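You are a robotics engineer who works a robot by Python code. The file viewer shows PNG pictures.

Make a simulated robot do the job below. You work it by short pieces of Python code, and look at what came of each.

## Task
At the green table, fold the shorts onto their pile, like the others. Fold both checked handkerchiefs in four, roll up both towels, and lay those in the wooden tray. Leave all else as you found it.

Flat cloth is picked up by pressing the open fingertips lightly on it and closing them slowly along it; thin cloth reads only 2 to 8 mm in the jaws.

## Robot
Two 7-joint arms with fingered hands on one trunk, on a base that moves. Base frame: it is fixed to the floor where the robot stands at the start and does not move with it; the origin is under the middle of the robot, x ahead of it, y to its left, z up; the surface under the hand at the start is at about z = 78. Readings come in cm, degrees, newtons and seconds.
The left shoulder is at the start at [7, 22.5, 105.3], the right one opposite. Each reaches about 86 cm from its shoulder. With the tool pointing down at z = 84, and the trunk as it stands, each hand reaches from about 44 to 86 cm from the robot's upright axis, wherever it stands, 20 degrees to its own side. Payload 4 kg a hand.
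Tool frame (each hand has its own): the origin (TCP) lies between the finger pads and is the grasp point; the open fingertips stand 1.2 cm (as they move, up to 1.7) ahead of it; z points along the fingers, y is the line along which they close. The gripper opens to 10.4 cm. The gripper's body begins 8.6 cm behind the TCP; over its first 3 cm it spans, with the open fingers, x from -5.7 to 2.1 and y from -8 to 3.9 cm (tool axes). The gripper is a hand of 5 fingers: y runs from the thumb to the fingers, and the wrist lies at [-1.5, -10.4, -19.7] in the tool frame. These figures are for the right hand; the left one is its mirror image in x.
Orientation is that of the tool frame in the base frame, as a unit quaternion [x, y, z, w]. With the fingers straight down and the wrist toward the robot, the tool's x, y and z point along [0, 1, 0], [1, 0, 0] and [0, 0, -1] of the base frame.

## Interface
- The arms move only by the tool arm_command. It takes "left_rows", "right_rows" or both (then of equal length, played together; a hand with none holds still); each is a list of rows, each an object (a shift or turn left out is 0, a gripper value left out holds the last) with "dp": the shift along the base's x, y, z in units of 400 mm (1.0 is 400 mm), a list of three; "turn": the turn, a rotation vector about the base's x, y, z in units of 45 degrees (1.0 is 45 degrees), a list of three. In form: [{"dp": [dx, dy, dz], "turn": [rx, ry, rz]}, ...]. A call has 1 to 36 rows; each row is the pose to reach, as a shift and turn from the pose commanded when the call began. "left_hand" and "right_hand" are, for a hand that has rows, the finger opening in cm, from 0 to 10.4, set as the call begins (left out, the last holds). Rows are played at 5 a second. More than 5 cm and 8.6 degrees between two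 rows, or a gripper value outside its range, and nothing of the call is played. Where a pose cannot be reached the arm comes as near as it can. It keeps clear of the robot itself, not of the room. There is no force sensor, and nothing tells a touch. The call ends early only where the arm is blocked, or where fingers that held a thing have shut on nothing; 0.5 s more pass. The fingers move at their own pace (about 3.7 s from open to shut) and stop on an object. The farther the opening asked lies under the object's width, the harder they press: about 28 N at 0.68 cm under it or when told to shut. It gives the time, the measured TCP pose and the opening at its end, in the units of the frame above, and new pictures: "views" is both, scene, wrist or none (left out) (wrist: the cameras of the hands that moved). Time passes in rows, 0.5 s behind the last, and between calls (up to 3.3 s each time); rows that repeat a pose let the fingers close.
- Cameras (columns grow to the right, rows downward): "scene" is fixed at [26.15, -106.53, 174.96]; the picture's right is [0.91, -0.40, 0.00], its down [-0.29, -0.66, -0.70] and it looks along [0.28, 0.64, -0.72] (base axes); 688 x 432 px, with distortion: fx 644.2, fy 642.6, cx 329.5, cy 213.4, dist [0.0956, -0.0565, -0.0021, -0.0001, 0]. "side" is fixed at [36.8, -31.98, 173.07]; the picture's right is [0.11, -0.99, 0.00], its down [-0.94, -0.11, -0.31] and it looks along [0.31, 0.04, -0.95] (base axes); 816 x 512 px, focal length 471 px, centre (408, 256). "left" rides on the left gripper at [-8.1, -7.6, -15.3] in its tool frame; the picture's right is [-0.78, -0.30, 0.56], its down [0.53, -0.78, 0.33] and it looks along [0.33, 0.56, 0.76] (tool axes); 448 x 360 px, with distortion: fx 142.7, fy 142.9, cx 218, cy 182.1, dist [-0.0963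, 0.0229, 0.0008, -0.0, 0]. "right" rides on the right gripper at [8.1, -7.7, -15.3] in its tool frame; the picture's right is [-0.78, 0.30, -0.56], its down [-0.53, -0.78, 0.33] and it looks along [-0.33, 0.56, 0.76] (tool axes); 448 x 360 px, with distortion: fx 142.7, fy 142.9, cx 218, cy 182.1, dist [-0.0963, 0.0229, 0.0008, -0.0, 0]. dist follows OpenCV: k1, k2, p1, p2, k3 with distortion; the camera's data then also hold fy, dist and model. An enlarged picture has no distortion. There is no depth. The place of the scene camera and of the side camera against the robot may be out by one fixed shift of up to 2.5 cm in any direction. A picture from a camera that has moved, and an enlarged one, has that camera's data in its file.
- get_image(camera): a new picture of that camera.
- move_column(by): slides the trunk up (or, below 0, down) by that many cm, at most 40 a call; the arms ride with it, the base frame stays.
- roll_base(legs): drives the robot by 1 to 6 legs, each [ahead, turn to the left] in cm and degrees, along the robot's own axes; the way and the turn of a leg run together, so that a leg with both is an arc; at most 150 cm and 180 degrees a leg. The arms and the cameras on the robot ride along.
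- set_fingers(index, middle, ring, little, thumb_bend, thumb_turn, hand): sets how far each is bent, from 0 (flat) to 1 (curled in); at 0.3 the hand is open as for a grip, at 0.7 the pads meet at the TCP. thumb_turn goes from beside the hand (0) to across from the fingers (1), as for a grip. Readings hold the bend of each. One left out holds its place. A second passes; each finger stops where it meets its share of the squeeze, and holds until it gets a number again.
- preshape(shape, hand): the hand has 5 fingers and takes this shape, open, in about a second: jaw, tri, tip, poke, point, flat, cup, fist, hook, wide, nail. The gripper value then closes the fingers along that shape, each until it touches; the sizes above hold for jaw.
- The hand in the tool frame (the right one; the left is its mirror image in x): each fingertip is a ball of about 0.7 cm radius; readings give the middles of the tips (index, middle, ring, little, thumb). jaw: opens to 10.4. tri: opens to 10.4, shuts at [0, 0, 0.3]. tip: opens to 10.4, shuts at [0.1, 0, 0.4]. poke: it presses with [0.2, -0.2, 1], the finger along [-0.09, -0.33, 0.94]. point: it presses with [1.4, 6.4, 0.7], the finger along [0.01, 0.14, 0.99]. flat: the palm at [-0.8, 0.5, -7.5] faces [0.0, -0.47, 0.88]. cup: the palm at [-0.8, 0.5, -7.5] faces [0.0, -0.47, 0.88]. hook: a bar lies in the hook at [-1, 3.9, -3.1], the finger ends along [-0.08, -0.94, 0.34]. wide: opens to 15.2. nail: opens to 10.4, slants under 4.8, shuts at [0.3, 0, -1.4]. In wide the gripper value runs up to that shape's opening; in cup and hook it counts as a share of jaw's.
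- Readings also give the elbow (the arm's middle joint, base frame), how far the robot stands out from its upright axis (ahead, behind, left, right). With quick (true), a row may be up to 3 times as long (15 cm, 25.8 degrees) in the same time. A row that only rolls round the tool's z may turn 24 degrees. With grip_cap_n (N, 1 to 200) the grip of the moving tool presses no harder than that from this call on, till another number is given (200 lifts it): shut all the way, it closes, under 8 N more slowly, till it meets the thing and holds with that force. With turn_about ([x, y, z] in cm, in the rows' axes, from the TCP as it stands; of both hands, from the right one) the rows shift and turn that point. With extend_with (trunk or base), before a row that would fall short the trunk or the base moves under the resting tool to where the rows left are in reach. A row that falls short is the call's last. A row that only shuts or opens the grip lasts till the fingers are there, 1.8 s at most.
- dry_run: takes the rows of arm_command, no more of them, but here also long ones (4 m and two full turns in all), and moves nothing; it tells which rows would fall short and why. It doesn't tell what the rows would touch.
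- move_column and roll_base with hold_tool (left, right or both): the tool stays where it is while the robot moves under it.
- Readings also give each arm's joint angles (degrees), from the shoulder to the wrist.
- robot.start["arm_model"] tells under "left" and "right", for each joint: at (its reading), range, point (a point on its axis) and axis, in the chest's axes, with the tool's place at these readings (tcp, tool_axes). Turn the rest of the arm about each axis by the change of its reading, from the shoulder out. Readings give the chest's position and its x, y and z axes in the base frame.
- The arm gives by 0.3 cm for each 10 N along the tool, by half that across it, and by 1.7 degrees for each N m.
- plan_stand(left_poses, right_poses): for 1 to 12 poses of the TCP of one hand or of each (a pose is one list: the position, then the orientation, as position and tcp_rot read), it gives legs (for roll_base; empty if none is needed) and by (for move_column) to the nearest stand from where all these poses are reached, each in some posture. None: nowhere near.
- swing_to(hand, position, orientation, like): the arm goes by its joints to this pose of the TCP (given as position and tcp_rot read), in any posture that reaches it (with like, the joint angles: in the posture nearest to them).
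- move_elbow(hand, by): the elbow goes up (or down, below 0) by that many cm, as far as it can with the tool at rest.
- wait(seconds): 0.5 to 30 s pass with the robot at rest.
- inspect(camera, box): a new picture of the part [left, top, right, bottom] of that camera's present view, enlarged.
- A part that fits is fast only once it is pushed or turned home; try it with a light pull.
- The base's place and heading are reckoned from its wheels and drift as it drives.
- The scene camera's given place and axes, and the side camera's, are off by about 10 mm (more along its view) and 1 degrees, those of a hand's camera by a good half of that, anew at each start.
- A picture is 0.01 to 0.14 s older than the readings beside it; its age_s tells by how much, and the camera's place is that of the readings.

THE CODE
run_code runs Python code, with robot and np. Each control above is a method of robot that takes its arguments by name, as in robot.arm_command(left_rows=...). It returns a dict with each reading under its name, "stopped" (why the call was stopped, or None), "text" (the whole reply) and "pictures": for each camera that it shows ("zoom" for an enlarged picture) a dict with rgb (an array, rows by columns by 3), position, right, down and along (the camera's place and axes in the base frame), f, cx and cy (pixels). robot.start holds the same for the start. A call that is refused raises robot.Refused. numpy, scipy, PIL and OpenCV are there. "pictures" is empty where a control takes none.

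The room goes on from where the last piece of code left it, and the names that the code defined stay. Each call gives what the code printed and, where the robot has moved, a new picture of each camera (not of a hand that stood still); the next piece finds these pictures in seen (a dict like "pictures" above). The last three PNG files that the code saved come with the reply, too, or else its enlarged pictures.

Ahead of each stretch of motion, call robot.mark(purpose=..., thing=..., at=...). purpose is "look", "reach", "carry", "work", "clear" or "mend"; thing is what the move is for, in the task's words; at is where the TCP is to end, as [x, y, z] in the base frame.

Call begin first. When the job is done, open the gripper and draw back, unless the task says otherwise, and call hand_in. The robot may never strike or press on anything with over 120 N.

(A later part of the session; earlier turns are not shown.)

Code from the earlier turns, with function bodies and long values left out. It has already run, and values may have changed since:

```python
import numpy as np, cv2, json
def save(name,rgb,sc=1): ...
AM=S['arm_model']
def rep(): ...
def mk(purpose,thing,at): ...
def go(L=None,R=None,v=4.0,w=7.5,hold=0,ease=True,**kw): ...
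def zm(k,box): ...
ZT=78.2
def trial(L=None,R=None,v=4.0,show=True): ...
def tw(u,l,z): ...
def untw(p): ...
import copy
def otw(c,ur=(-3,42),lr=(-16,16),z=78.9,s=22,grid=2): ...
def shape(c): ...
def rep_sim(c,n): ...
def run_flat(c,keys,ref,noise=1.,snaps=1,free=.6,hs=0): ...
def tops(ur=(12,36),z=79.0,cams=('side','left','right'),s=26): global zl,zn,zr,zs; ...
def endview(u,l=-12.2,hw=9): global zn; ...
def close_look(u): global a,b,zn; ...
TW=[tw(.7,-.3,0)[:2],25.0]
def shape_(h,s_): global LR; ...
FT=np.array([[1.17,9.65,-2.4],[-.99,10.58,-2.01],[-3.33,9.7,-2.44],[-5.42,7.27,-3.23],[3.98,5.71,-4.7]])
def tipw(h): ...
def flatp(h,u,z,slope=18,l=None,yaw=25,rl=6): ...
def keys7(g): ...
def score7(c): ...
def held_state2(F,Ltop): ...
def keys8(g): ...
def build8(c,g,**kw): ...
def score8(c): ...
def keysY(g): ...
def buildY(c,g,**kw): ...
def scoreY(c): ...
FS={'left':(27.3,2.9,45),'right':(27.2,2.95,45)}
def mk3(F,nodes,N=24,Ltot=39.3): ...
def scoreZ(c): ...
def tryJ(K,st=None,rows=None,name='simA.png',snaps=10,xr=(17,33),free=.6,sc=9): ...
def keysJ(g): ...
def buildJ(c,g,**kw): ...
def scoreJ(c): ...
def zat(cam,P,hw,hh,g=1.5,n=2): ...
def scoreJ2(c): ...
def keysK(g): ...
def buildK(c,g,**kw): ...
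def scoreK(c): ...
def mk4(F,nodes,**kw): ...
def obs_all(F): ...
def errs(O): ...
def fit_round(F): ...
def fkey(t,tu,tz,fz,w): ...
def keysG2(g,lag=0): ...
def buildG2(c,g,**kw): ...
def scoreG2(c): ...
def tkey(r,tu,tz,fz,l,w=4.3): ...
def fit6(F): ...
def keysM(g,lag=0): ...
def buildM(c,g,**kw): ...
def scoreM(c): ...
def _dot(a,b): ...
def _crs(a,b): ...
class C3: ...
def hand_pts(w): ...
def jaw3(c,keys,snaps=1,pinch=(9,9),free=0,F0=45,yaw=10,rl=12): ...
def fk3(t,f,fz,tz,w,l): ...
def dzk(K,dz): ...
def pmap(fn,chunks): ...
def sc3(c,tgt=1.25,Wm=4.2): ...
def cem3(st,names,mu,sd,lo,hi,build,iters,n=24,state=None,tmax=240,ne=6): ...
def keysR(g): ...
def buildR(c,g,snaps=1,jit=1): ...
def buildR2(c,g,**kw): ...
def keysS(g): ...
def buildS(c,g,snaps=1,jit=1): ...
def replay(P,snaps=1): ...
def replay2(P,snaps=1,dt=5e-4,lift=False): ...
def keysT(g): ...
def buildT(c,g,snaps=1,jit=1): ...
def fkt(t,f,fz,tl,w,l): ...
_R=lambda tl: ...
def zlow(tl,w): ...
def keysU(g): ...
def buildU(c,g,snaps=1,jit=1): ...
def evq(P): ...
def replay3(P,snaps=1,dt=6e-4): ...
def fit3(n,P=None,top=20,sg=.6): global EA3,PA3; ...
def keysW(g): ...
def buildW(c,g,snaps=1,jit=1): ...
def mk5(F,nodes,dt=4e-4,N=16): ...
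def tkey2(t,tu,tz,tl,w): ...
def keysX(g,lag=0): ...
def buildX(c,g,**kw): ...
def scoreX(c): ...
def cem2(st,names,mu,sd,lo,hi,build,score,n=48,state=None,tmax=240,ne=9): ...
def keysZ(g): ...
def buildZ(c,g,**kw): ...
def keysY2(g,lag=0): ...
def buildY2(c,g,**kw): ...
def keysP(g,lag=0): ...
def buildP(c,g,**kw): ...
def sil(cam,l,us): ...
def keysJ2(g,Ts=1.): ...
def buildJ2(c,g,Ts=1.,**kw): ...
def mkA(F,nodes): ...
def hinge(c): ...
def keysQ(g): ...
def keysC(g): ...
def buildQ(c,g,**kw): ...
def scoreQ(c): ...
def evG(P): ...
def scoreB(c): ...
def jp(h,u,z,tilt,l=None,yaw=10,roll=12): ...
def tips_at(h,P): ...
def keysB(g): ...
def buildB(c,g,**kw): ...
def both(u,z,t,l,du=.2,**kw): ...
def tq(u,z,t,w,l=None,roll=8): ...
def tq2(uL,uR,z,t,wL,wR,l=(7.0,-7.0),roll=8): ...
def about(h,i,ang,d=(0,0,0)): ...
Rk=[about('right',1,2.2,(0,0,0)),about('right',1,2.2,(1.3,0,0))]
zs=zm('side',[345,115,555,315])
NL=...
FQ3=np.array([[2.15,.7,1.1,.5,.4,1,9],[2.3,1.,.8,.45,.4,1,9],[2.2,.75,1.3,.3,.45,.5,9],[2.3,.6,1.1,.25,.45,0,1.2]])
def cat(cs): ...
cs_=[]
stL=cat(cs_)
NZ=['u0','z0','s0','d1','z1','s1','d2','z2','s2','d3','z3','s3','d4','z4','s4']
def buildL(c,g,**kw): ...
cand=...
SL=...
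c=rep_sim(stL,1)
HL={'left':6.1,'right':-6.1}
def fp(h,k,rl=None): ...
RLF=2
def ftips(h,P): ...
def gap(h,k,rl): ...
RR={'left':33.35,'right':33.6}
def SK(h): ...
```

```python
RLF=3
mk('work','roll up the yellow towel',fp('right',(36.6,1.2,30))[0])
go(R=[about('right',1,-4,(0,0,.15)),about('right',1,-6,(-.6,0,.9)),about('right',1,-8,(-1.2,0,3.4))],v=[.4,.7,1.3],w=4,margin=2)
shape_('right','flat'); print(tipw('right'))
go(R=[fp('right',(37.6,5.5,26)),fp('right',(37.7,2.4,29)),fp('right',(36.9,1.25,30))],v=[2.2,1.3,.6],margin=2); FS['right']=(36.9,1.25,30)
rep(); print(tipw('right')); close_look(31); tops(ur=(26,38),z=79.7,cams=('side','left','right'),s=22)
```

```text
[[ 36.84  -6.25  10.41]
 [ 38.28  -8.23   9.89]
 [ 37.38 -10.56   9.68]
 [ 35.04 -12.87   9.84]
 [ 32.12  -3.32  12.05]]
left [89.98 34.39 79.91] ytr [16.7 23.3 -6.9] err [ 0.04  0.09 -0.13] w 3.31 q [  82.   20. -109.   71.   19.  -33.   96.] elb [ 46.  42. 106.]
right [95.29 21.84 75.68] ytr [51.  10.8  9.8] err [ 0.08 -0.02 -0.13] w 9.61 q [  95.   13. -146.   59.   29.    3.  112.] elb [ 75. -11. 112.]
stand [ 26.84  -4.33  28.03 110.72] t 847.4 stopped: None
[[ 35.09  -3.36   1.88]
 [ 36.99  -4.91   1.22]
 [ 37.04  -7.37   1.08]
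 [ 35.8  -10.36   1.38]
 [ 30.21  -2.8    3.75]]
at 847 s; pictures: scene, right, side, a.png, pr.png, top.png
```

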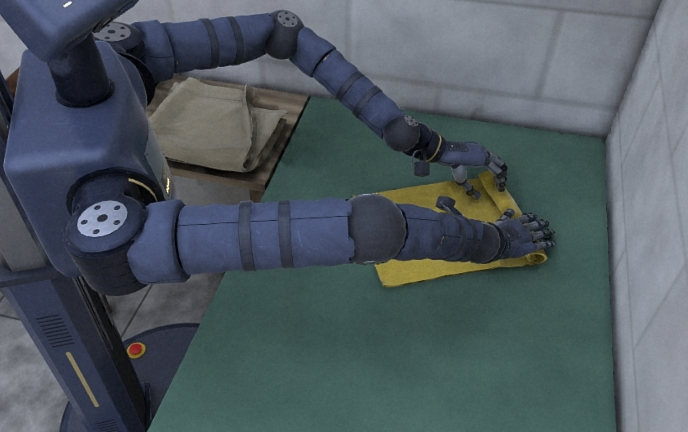

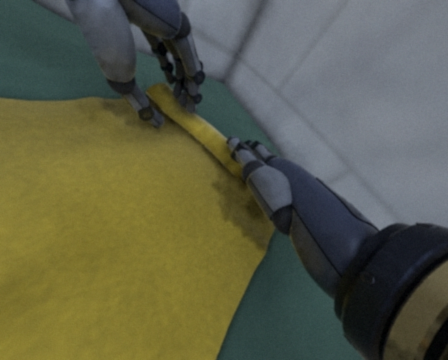

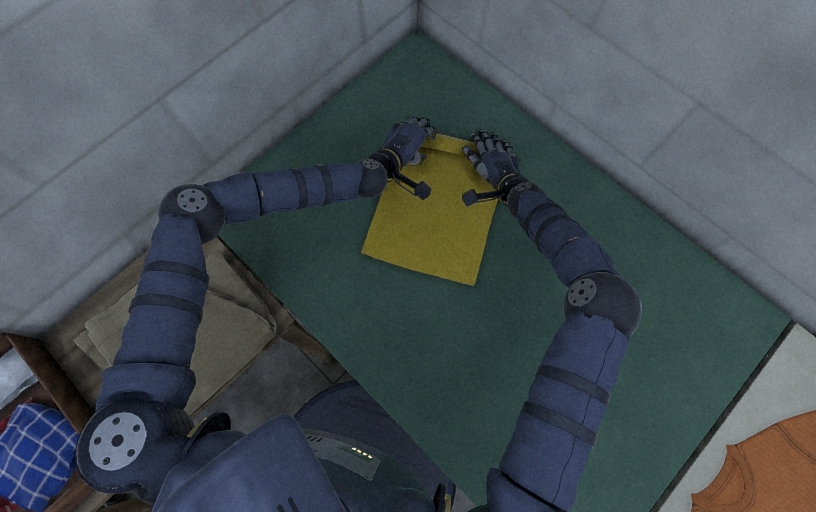

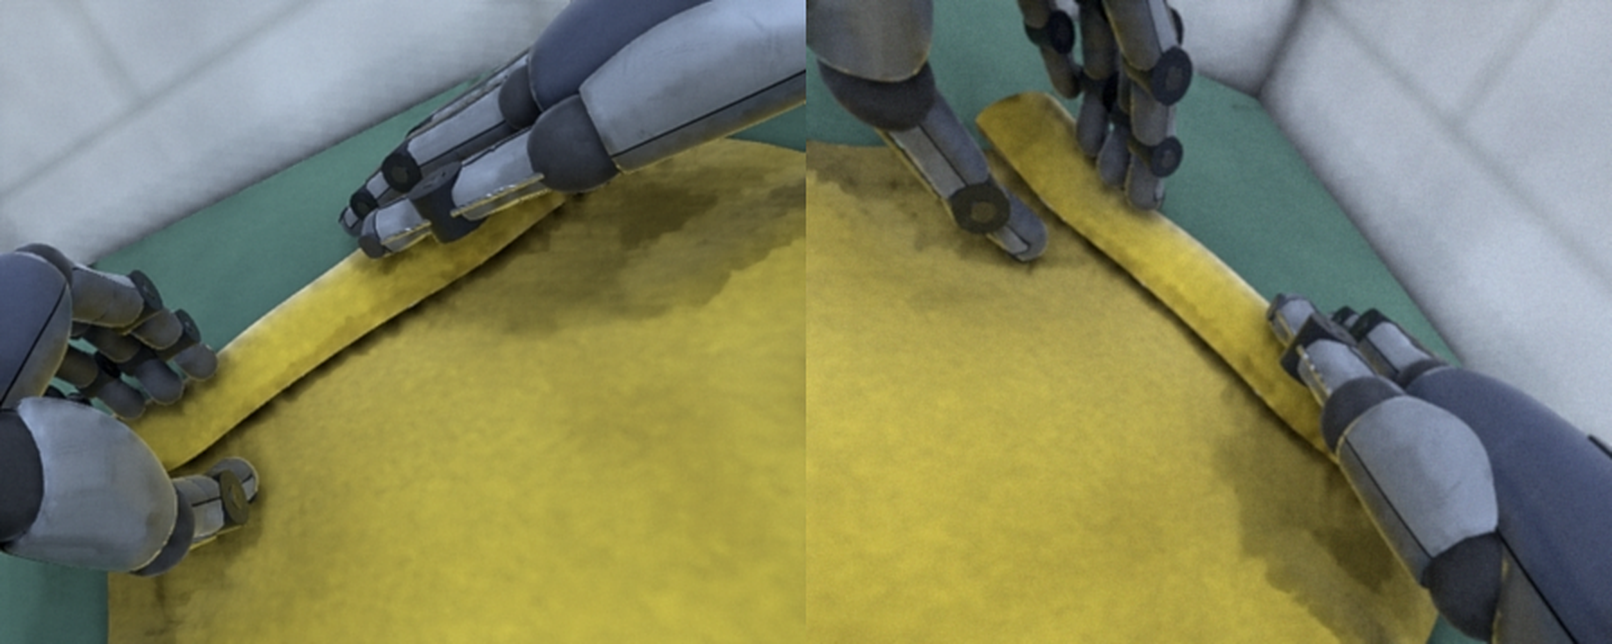

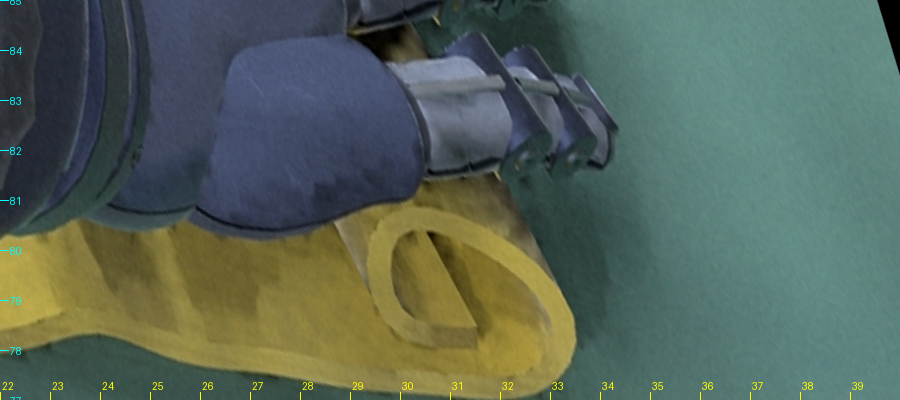

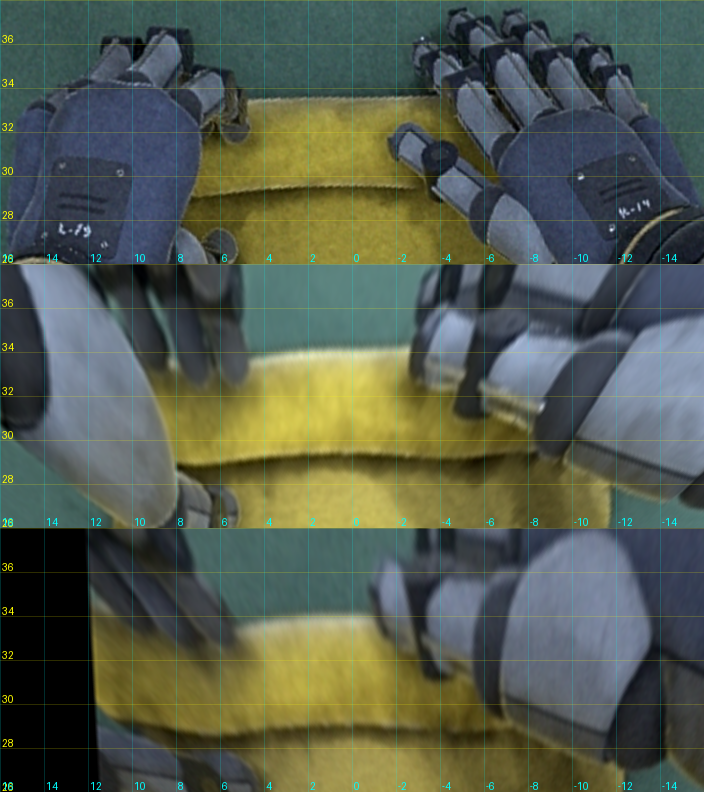

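```python
HL={'left':5.5,'right':-6.5}
go(L=[about('left',1,-4,(0,0,.15)),about('left',1,-6,(-.4,0,.9)),about('left',1,-10,(-.6,0,3.2))],v=[.4,.7,1.3],w=4,margin=2)
shape_('left','flat')
Lk=[fp('left',(37.3,5.5,26)),fp('left',(37.5,2.4,29)),fp('left',(36.6,1.25,30))]
Rk=[fp('right',(36.9,1.25,30)),fp('right',(36.9,1.25,30)),fp('right',(36.7,1.25,30))]
go(Lk,Rk,v=[2.2,1.3,.6],margin=2); FS['left']=(36.6,1.25,30); FS['right']=(36.7,1.25,30)
rep(); print(tipw('left')); close_look(31); endview(30,l=-13); tops(ur=(26,38),z=79.7,cams=('side','left','right'),s=22)
```

```text
elbow left off forecast by [-1.4  1.4 -2.7]
left [88.51 34.23 75.73] ytr [  3.7  10.8 -10. ] err [ 0.06  0.04 -0.08] w 0.0 q [  86.   16. -121.   57.   88.  -13.   33.] elb [ 47.  41. 107.]
right [95.29 21.38 75.63] ytr [51.  10.8  9.8] err [ 0.07 -0.04 -0.18] w 9.61 q [  95.   14. -146.   60.   28.    2.  112.] elb [ 75. -12. 112.]
stand [ 26.84  -4.36  28.03 110.75] t 852.0 stopped: None
[[34.77  2.75  1.79]
 [36.71  4.32  1.11]
 [36.66  6.63  1.09]
 [35.4   9.78  1.48]
 [29.83  2.1   3.83]]
at 852 s; pictures: scene, right, left, side, a.png, pr.png, top.png
```

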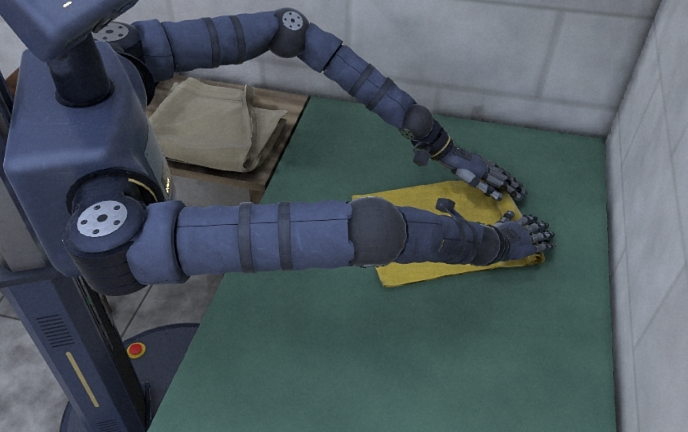

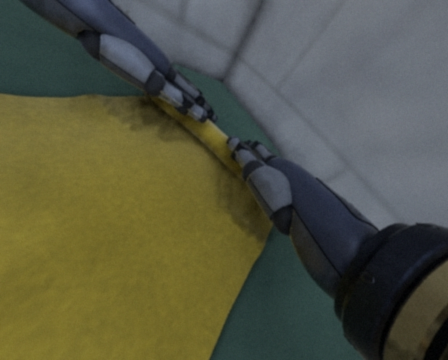

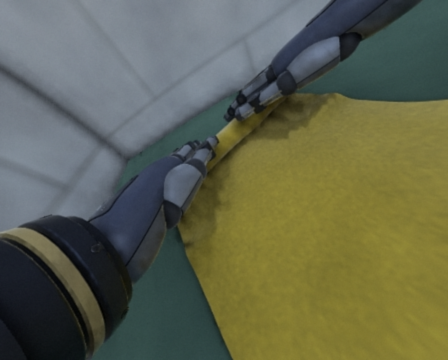

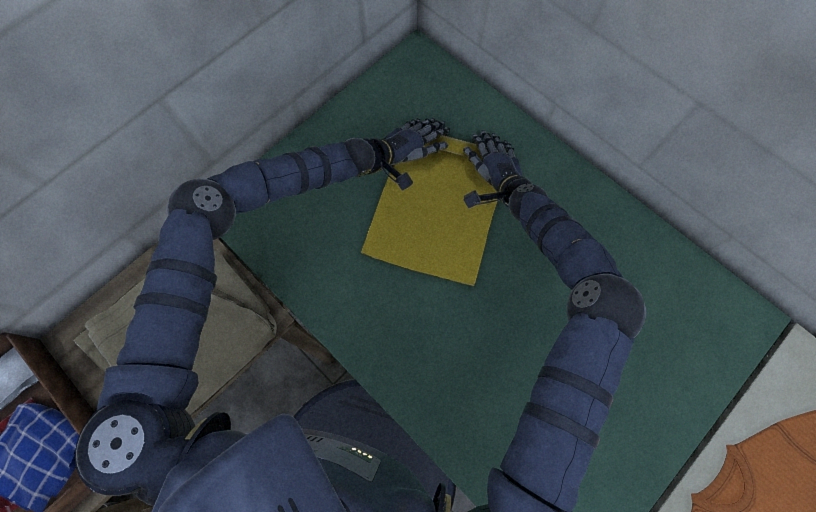

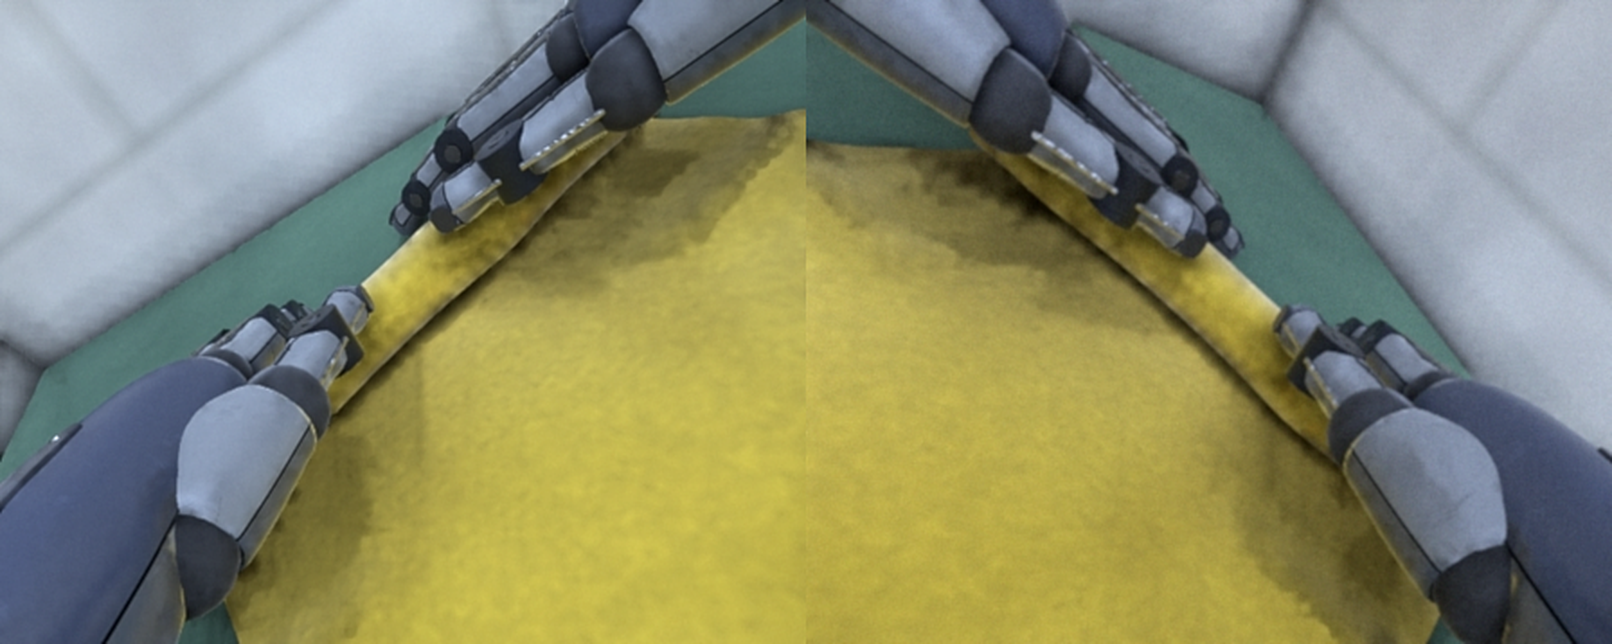

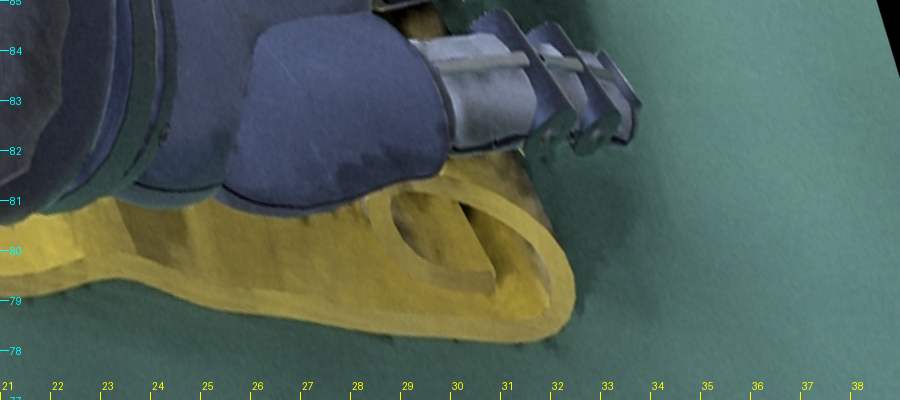

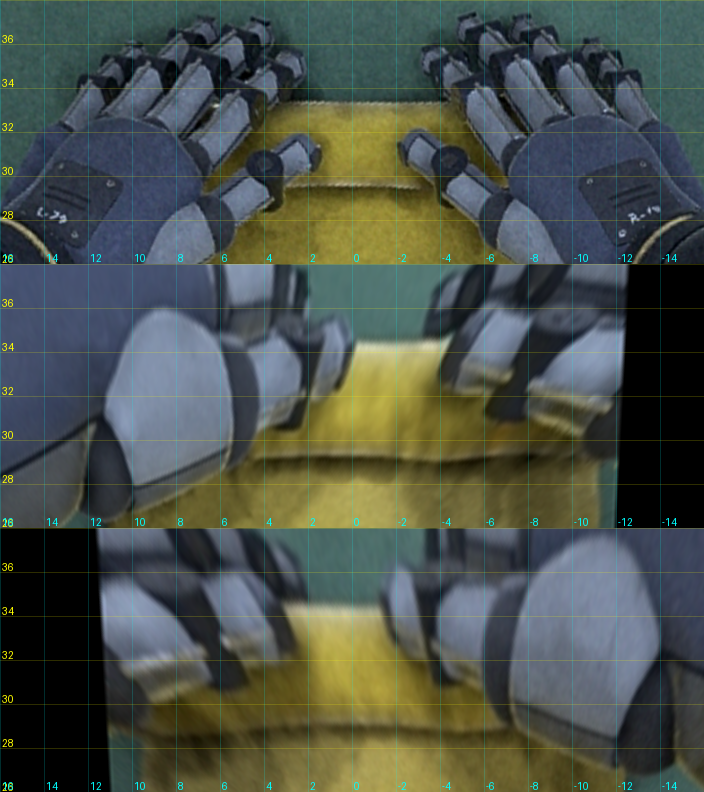

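```python
RR={'left':33.3,'right':33.45}
def SK(h): R_=RR[h]; return [(R_+2.7,1.2,32),(R_+1.8,1.1,40),(R_+.76,1.08,47.5),(R_-1.36,2.5,49),(R_-3.0,3.2,49),(R_-4.67,3.75,48.5),(R_-6.5,3.7,48),(R_-8.2,3.5,47)]
trial([fp('left',k) for k in SK('left')],[fp('right',k) for k in SK('right')],v=1.)
mk('work','roll up the yellow towel',fp('right',SK('right')[-1])[0])
go([fp('left',k) for k in SK('left')[:4]],[fp('right',k) for k in SK('right')[:4]],v=.8,w=3.5,margin=2)
for h in FS: FS[h]=SK(h)[3]
rep(); print(tipw('left'),tipw('right')); close_look(29); endview(28,l=-13); tops(ur=(21,36),z=79.9,cams=('side','left','right'),s=20)
```

```text
16 rows: right hand would fall short: row 11, 12, 13, 14, 15, 16 (row 11: joint 3, 7 at its end (1 is at the shoulder); short by 1.2 cm and 1.0 degrees; another posture of the arm reaches the last pose; with extend_with the robot looks for
    left [ 100.   26. -124.   86.   91.  -27.   46.] [ 43.  45. 115.] (np.float64(9.5), 'elbow/wallL', 15)
    right [ 117.   16. -147.   89.  -17.    7.  172.] [ 73. -14. 124.] (np.float64(10.0), 'cam/green', 0)
left [83.82 31.82 80.37] ytr [  8.4  -7.5 -16.6] err [ 0.07  0.08 -0.1 ] w 0.0 q [  89.   20. -111.   62.  106.  -38.   21.] elb [ 46.  42. 110.]
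right [90.62 18.99 80.36] ytr [46.8 -7.2 16.6] err [ 0.07 -0.   -0.11] w 9.61 q [ 105.   14. -148.   64.  -18.   23.  171.] elb [ 75. -12. 117.]
stand [ 26.84  -4.33  28.03 110.75] t 854.9 stopped: None
[[30.47  2.81  3.57]
 [32.08  4.41  2.32]
 [32.01  6.71  2.34]
 [30.92  9.85  3.14]
 [26.46  2.11  7.1 ]] [[ 30.63  -3.75   3.74]
 [ 32.22  -5.3    2.5 ]
 [ 32.21  -7.76   2.36]
 [ 31.14 -10.75   3.04]
 [ 26.62  -3.18   7.08]]
at 855 s; pictures: scene, right, left, side, a.png, pr.png, top.png
```

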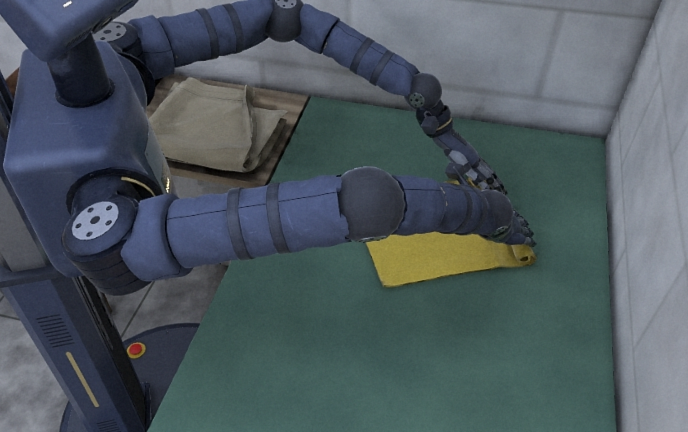

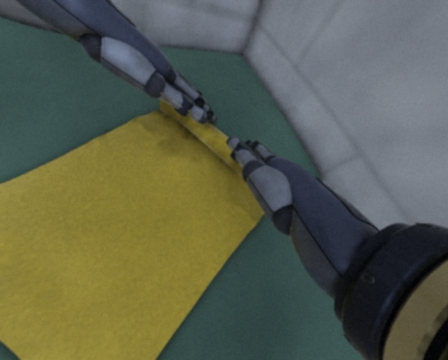

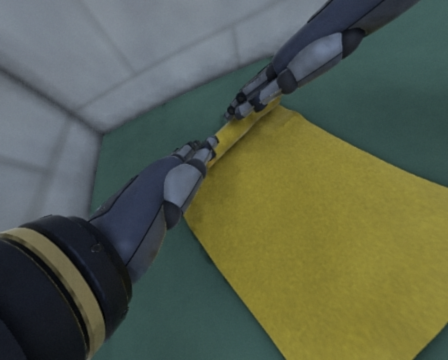

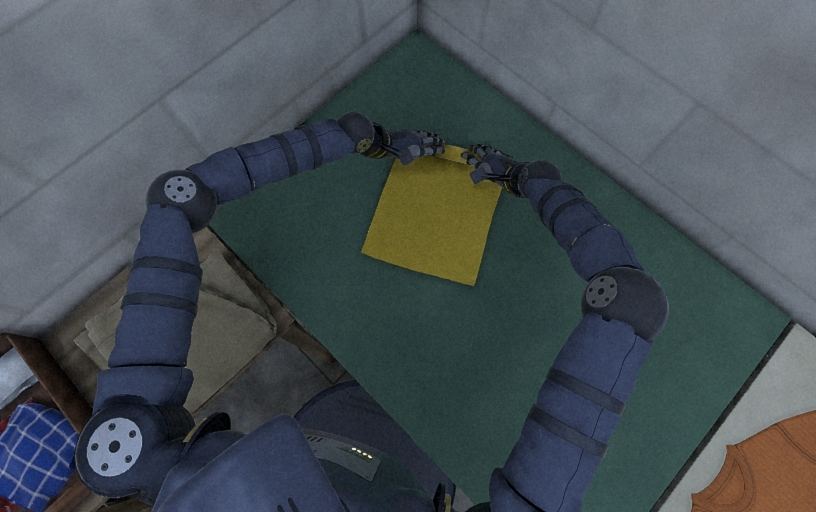

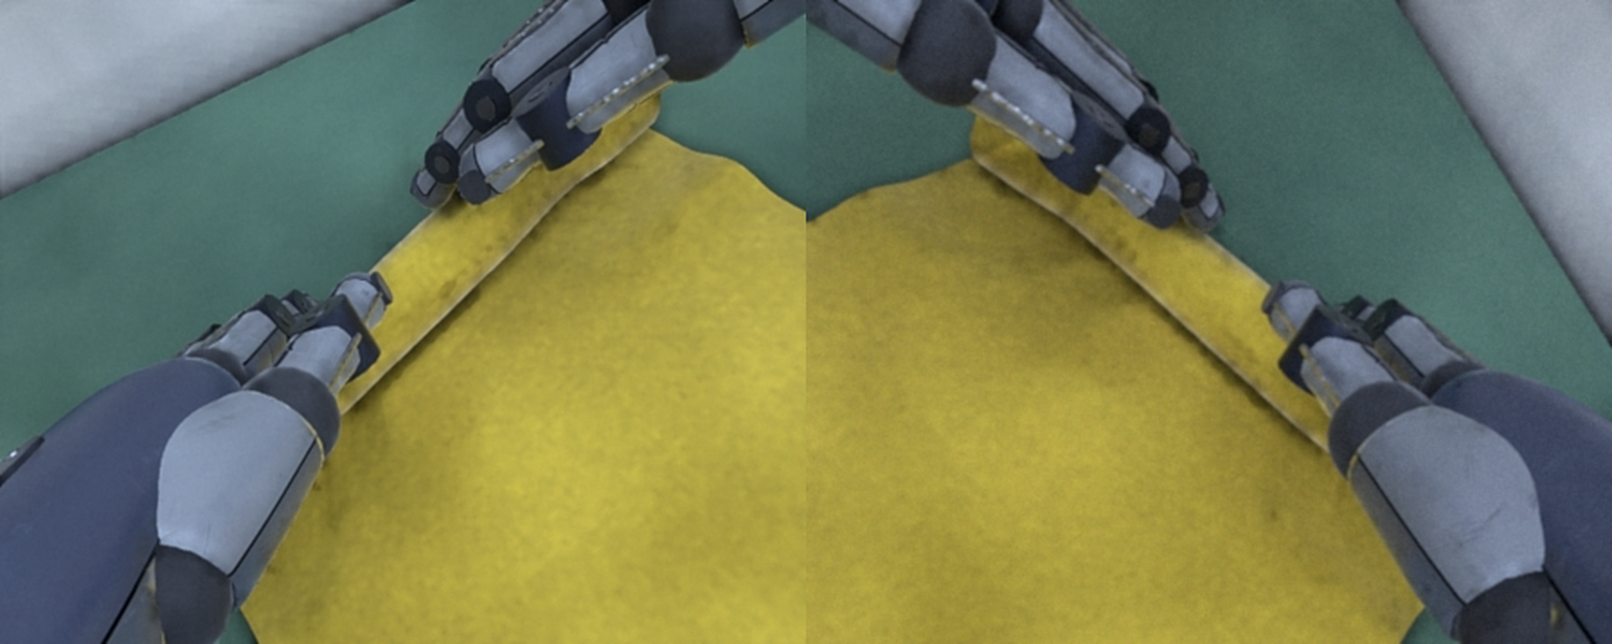

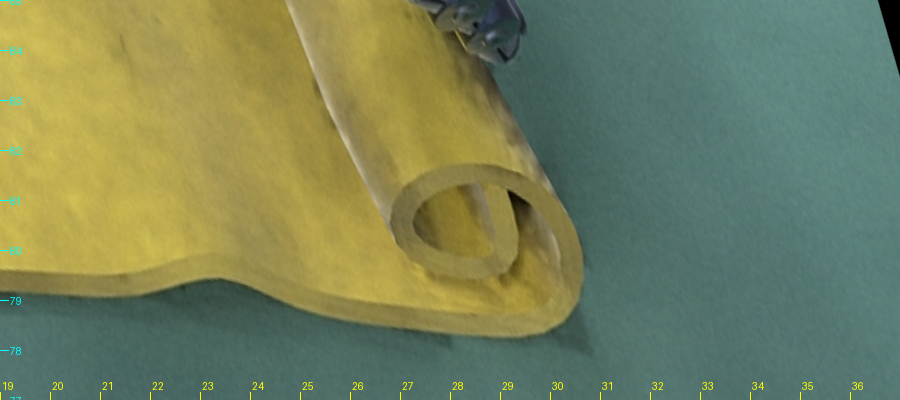

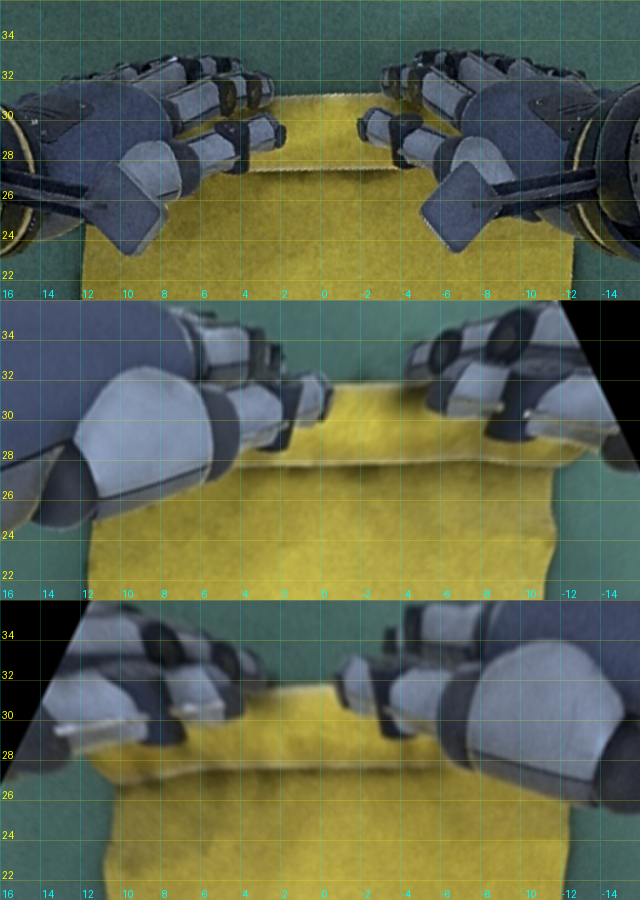

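```python
def rest(h,s1,s2): R_=RR[h]; return [(R_-3.0,3.15,(49+s1)/2),(R_-4.67,3.6,s1),(R_-6.5,3.6,(s1+s2)/2),(R_-8.0,3.5,s2)]
for s1,s2 in ((46,43),(44,40),(41,36)):
    print(s1,s2); trial([fp('left',k) for k in rest('left',s1,s2)],[fp('right',k) for k in rest('right',s1,s2)],v=.9)
print(AM['right']['range'])
```

```text
46 43
9 rows: right hand would fall short: row 3, 4, 5, 6, 7, 8, 9 (row 3: joint 3, 7 at its end (1 is at the shoulder); short by 1.0 cm and 1.0 degrees; another posture of the arm reaches the last pose; with extend_with the robot looks for a p
    left [  99.   27. -124.   88.   78.  -26.   56.] [ 42.  45. 114.] (np.float64(9.0), 'elbow/wallL', 8)
    right [ 116.   16. -147.   91.  -18.    1.  172.] [ 73. -14. 123.] (np.float64(16.4), 'cam/green', 8)
44 40
9 rows: right hand would fall short: row 3, 4, 5, 6, 7, 8, 9 (row 3: joint 3, 7 at its end (1 is at the shoulder); short by 1.0 cm and 2.0 degrees; another posture of the arm reaches the last pose; with extend_with the robot looks for a p
    left [  98.   28. -124.   90.   67.  -25.   64.] [ 42.  45. 114.] (np.float64(8.8), 'elbow/wallL', 8)
    right [ 116.   16. -147.   93.  -17.   -4.  170.] [ 73. -14. 123.] (np.float64(15.4), 'cam/green', 8)
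41 36
9 rows: right hand would fall short: row 3, 4, 5, 6, 7, 8, 9 (row 3: joint 3, 7 at its end (1 is at the shoulder); short by 1.0 cm and 2.0 degrees; another posture of the arm reaches the last pose; with extend_with the robot looks for a p
    left [  94.   30. -121.   92.   53.  -26.   73.] [ 42.  46. 112.] (np.float64(8.2), 'elbow/wallL', 8)
    right [ 115.   17. -147.   95.  -14.  -10.  164.] [ 74. -14. 123.] (np.float64(14.0), 'cam/green', 8)
[[-66.0, 170.0], [-23.0, 147.0], [-147.0, 147.0], [2.0, 144.0], [-164.0, 164.0], [-115.0, 115.0], [-172.0, 172.0]]
at 855 s; pictures: scene, side
```

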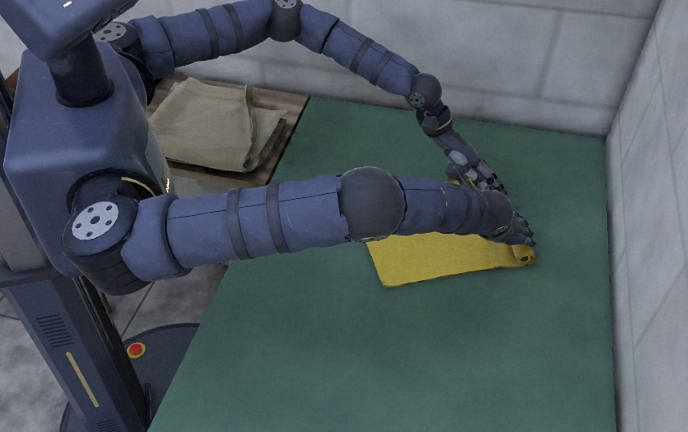

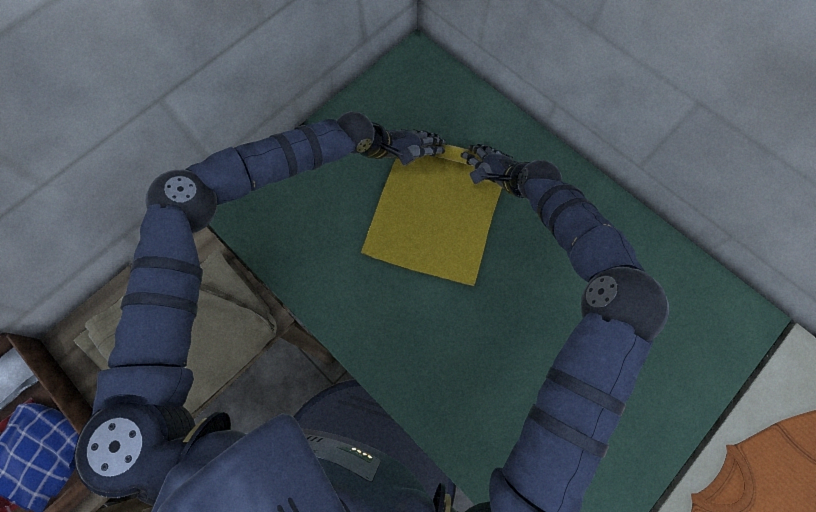

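```python
def rest(h,S): R_=RR[h]; return [(R_-2.3,2.85,S[0]),(R_-3.8,3.3,S[1]),(R_-5.6,3.5,S[2]),(R_-7.4,3.5,S[3])]
for S in ((44,41,39,38),(41,37,35,35),(39,34,32,32)):
    print(S); trial([fp('left',k) for k in rest('left',S)],[fp('right',k) for k in rest('right',S)],v=.9)
```

```text
(44, 41, 39, 38)
8 rows: right hand would fall short: row 2, 3, 4, 5, 6, 7, 8 (row 2: joint 3, 7 at its end (1 is at the shoulder); short by 0.6 cm and 2.0 degrees; another posture of the arm reaches the last pose; with extend_with the robot looks for a p
    left [  96.   28. -123.   89.   62.  -24.   67.] [ 42.  45. 113.] (np.float64(8.7), 'elbow/wallL', 7)
    right [ 115.   16. -147.   93.  -16.   -6.  168.] [ 74. -14. 123.] (np.float64(14.7), 'cam/green', 7)
(41, 37, 35, 35)
8 rows: right hand would fall short: row 2, 3, 4, 5, 6, 7, 8 (row 2: joint 3, 7 at its end (1 is at the shoulder); short by 0.5 cm and 3.0 degrees; another posture of the arm reaches the last pose; with extend_with the robot looks for a p
    left [  94.   29. -120.   91.   52.  -26.   73.] [ 42.  46. 112.] (np.float64(8.3), 'elbow/wallL', 7)
    right [ 113.   17. -147.   94.  -12.  -11.  161.] [ 74. -14. 122.] (np.float64(13.7), 'cam/green', 7)
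(39, 34, 32, 32)
9 rows: right hand would fall short: row 3, 4, 5, 6, 7, 8, 9 (row 3: joint 3, 7 at its end (1 is at the shoulder); short by 0.8 cm and 4.0 degrees; another posture of the arm reaches the last pose; with extend_with the robot looks for a p
    left [  90.   31. -117.   92.   42.  -27.   77.] [ 41.  46. 110.] (np.float64(7.8), 'elbow/wallL', 8)
    right [ 111.   19. -147.   94.   -9.  -15.  154.] [ 75. -15. 121.] (np.float64(12.6), 'cam/green', 8)
at 855 s; pictures: scene, side
```

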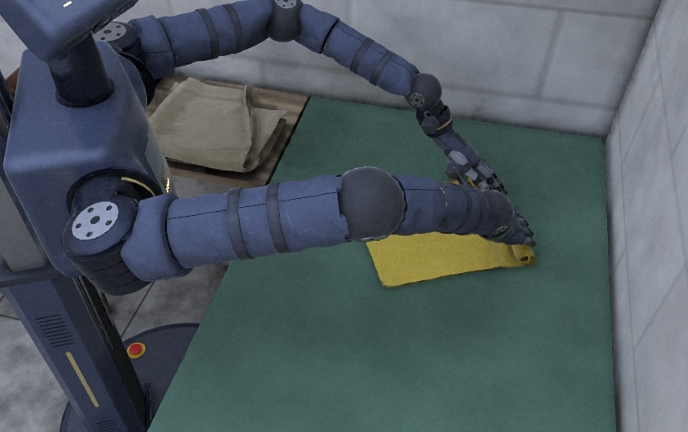

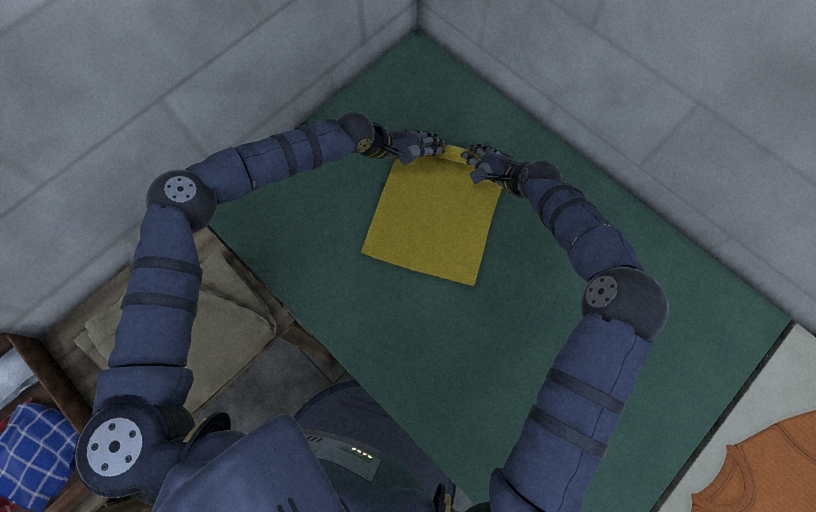

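```python
S=(48,47,45,42)
for y1 in (10,17,33,40):
    Y=np.interp(range(4),[0,1,3],[25+(y1-25)*.45,25+(y1-25)*.8,y1])
    print('yaw',y1); trial(R=[flatp('right',k[0],k[1],k[2],l=HL['right'],yaw=y,rl=3) for k,y in zip(rest('right',S),Y)],v=.9)
```

```text
yaw 10
9 rows: right hand would fall short: row 1, 2, 3, 4, 5, 6, 7, 8, 9 (row 1: joint 3, 7 at its end (1 is at the shoulder); short by 0.4 cm and 2.0 degrees; another posture of the arm reaches the last pose; with extend_with the robot looks f
    right [ 128.   -5. -147.   99.   12.   -4.  170.] [ 65.  -5. 130.] (np.float64(15.6), 'cam/green', 8)
yaw 17
8 rows: right hand would fall short: row 1, 2, 3, 4, 5, 6, 7, 8 (row 1: joint 3, 7 at its end (1 is at the shoulder); short by 0.4 cm and 2.0 degrees; another posture of the arm reaches the last pose; with extend_with the robot looks for 
    right [ 123.    5. -147.   96.   -2.   -4.  170.] [ 69.  -9. 127.] (np.float64(15.9), 'cam/green', 7)
yaw 33
8 rows: every row is in reach
    right [ 107.   27. -144.   85.  -22.    8.  161.] [ 76. -19. 118.] (np.float64(14.7), 'wrist/green', 7)
yaw 40
8 rows: every row is in reach
    right [  99.   33. -132.   80.  -21.   17.  149.] [ 76. -23. 114.] (np.float64(13.4), 'wrist/green', 7)
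at 855 s; pictures: scene, side
```

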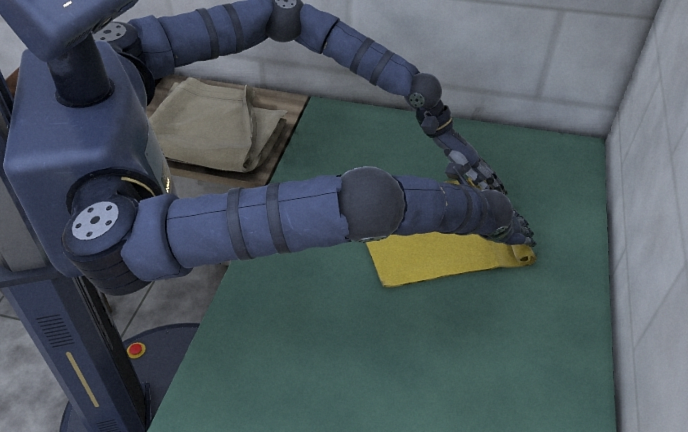

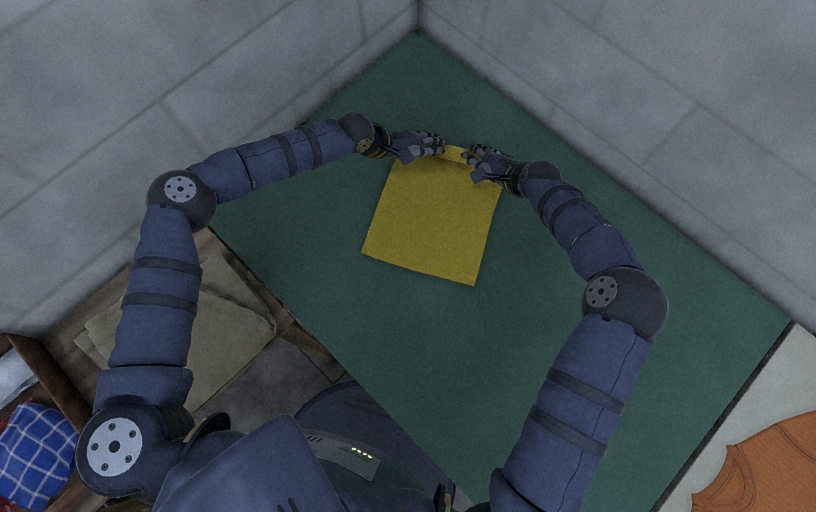

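```python
def rest(h,S): R_=RR[h]; return [(R_-2.3,2.9,S[0]),(R_-3.8,3.4,S[1]),(R_-5.6,3.6,S[2]),(R_-7.3,3.5,S[3])]
Y=np.interp(range(4),[0,1,3],[25+8*.45,25+8*.8,33])
Rk=[flatp('right',k[0],k[1],k[2],l=HL['right'],yaw=y,rl=3) for k,y in zip(rest('right',S),Y)]; Lk=[fp('left',k) for k in rest('left',S)]
go(Lk,Rk,v=.85,w=3.5,margin=2)
for h in FS: FS[h]=rest(h,S)[-1]
rep(); print(tipw('left'),tipw('right')); close_look(26); endview(25,l=-12.7); tops(ur=(18,33),z=79.9,cams=('side','left','right'),s=20)
```

```text
left [78.64 29.1  80.09] ytr [  6.3  -0.7 -14.4] err [ 0.07  0.05 -0.1 ] w 0.0 q [  97.   28. -121.   87.   77.  -26.   54.] elb [ 42.  45. 113.]
right [86.06 15.54 79.94] ytr [55.2  1.7 19.2] err [ 0.1  -0.02 -0.1 ] w 9.61 q [ 106.   27. -143.   84.  -24.    9.  162.] elb [ 76. -20. 118.]
stand [ 26.85  -4.35  28.03 110.71] t 857.2 stopped: None
[[24.37  2.76  4.38]
 [26.12  4.35  3.31]
 [26.06  6.65  3.31]
 [24.9   9.79  3.97]
 [19.96  2.09  7.4 ]] [[ 24.29  -4.08   4.78]
 [ 26.15  -5.34   3.6 ]
 [ 26.42  -7.75   3.23]
 [ 25.6  -10.89   3.49]
 [ 19.88  -4.24   7.64]]
at 857 s; pictures: scene, right, left, side, a.png, pr.png, top.png
```

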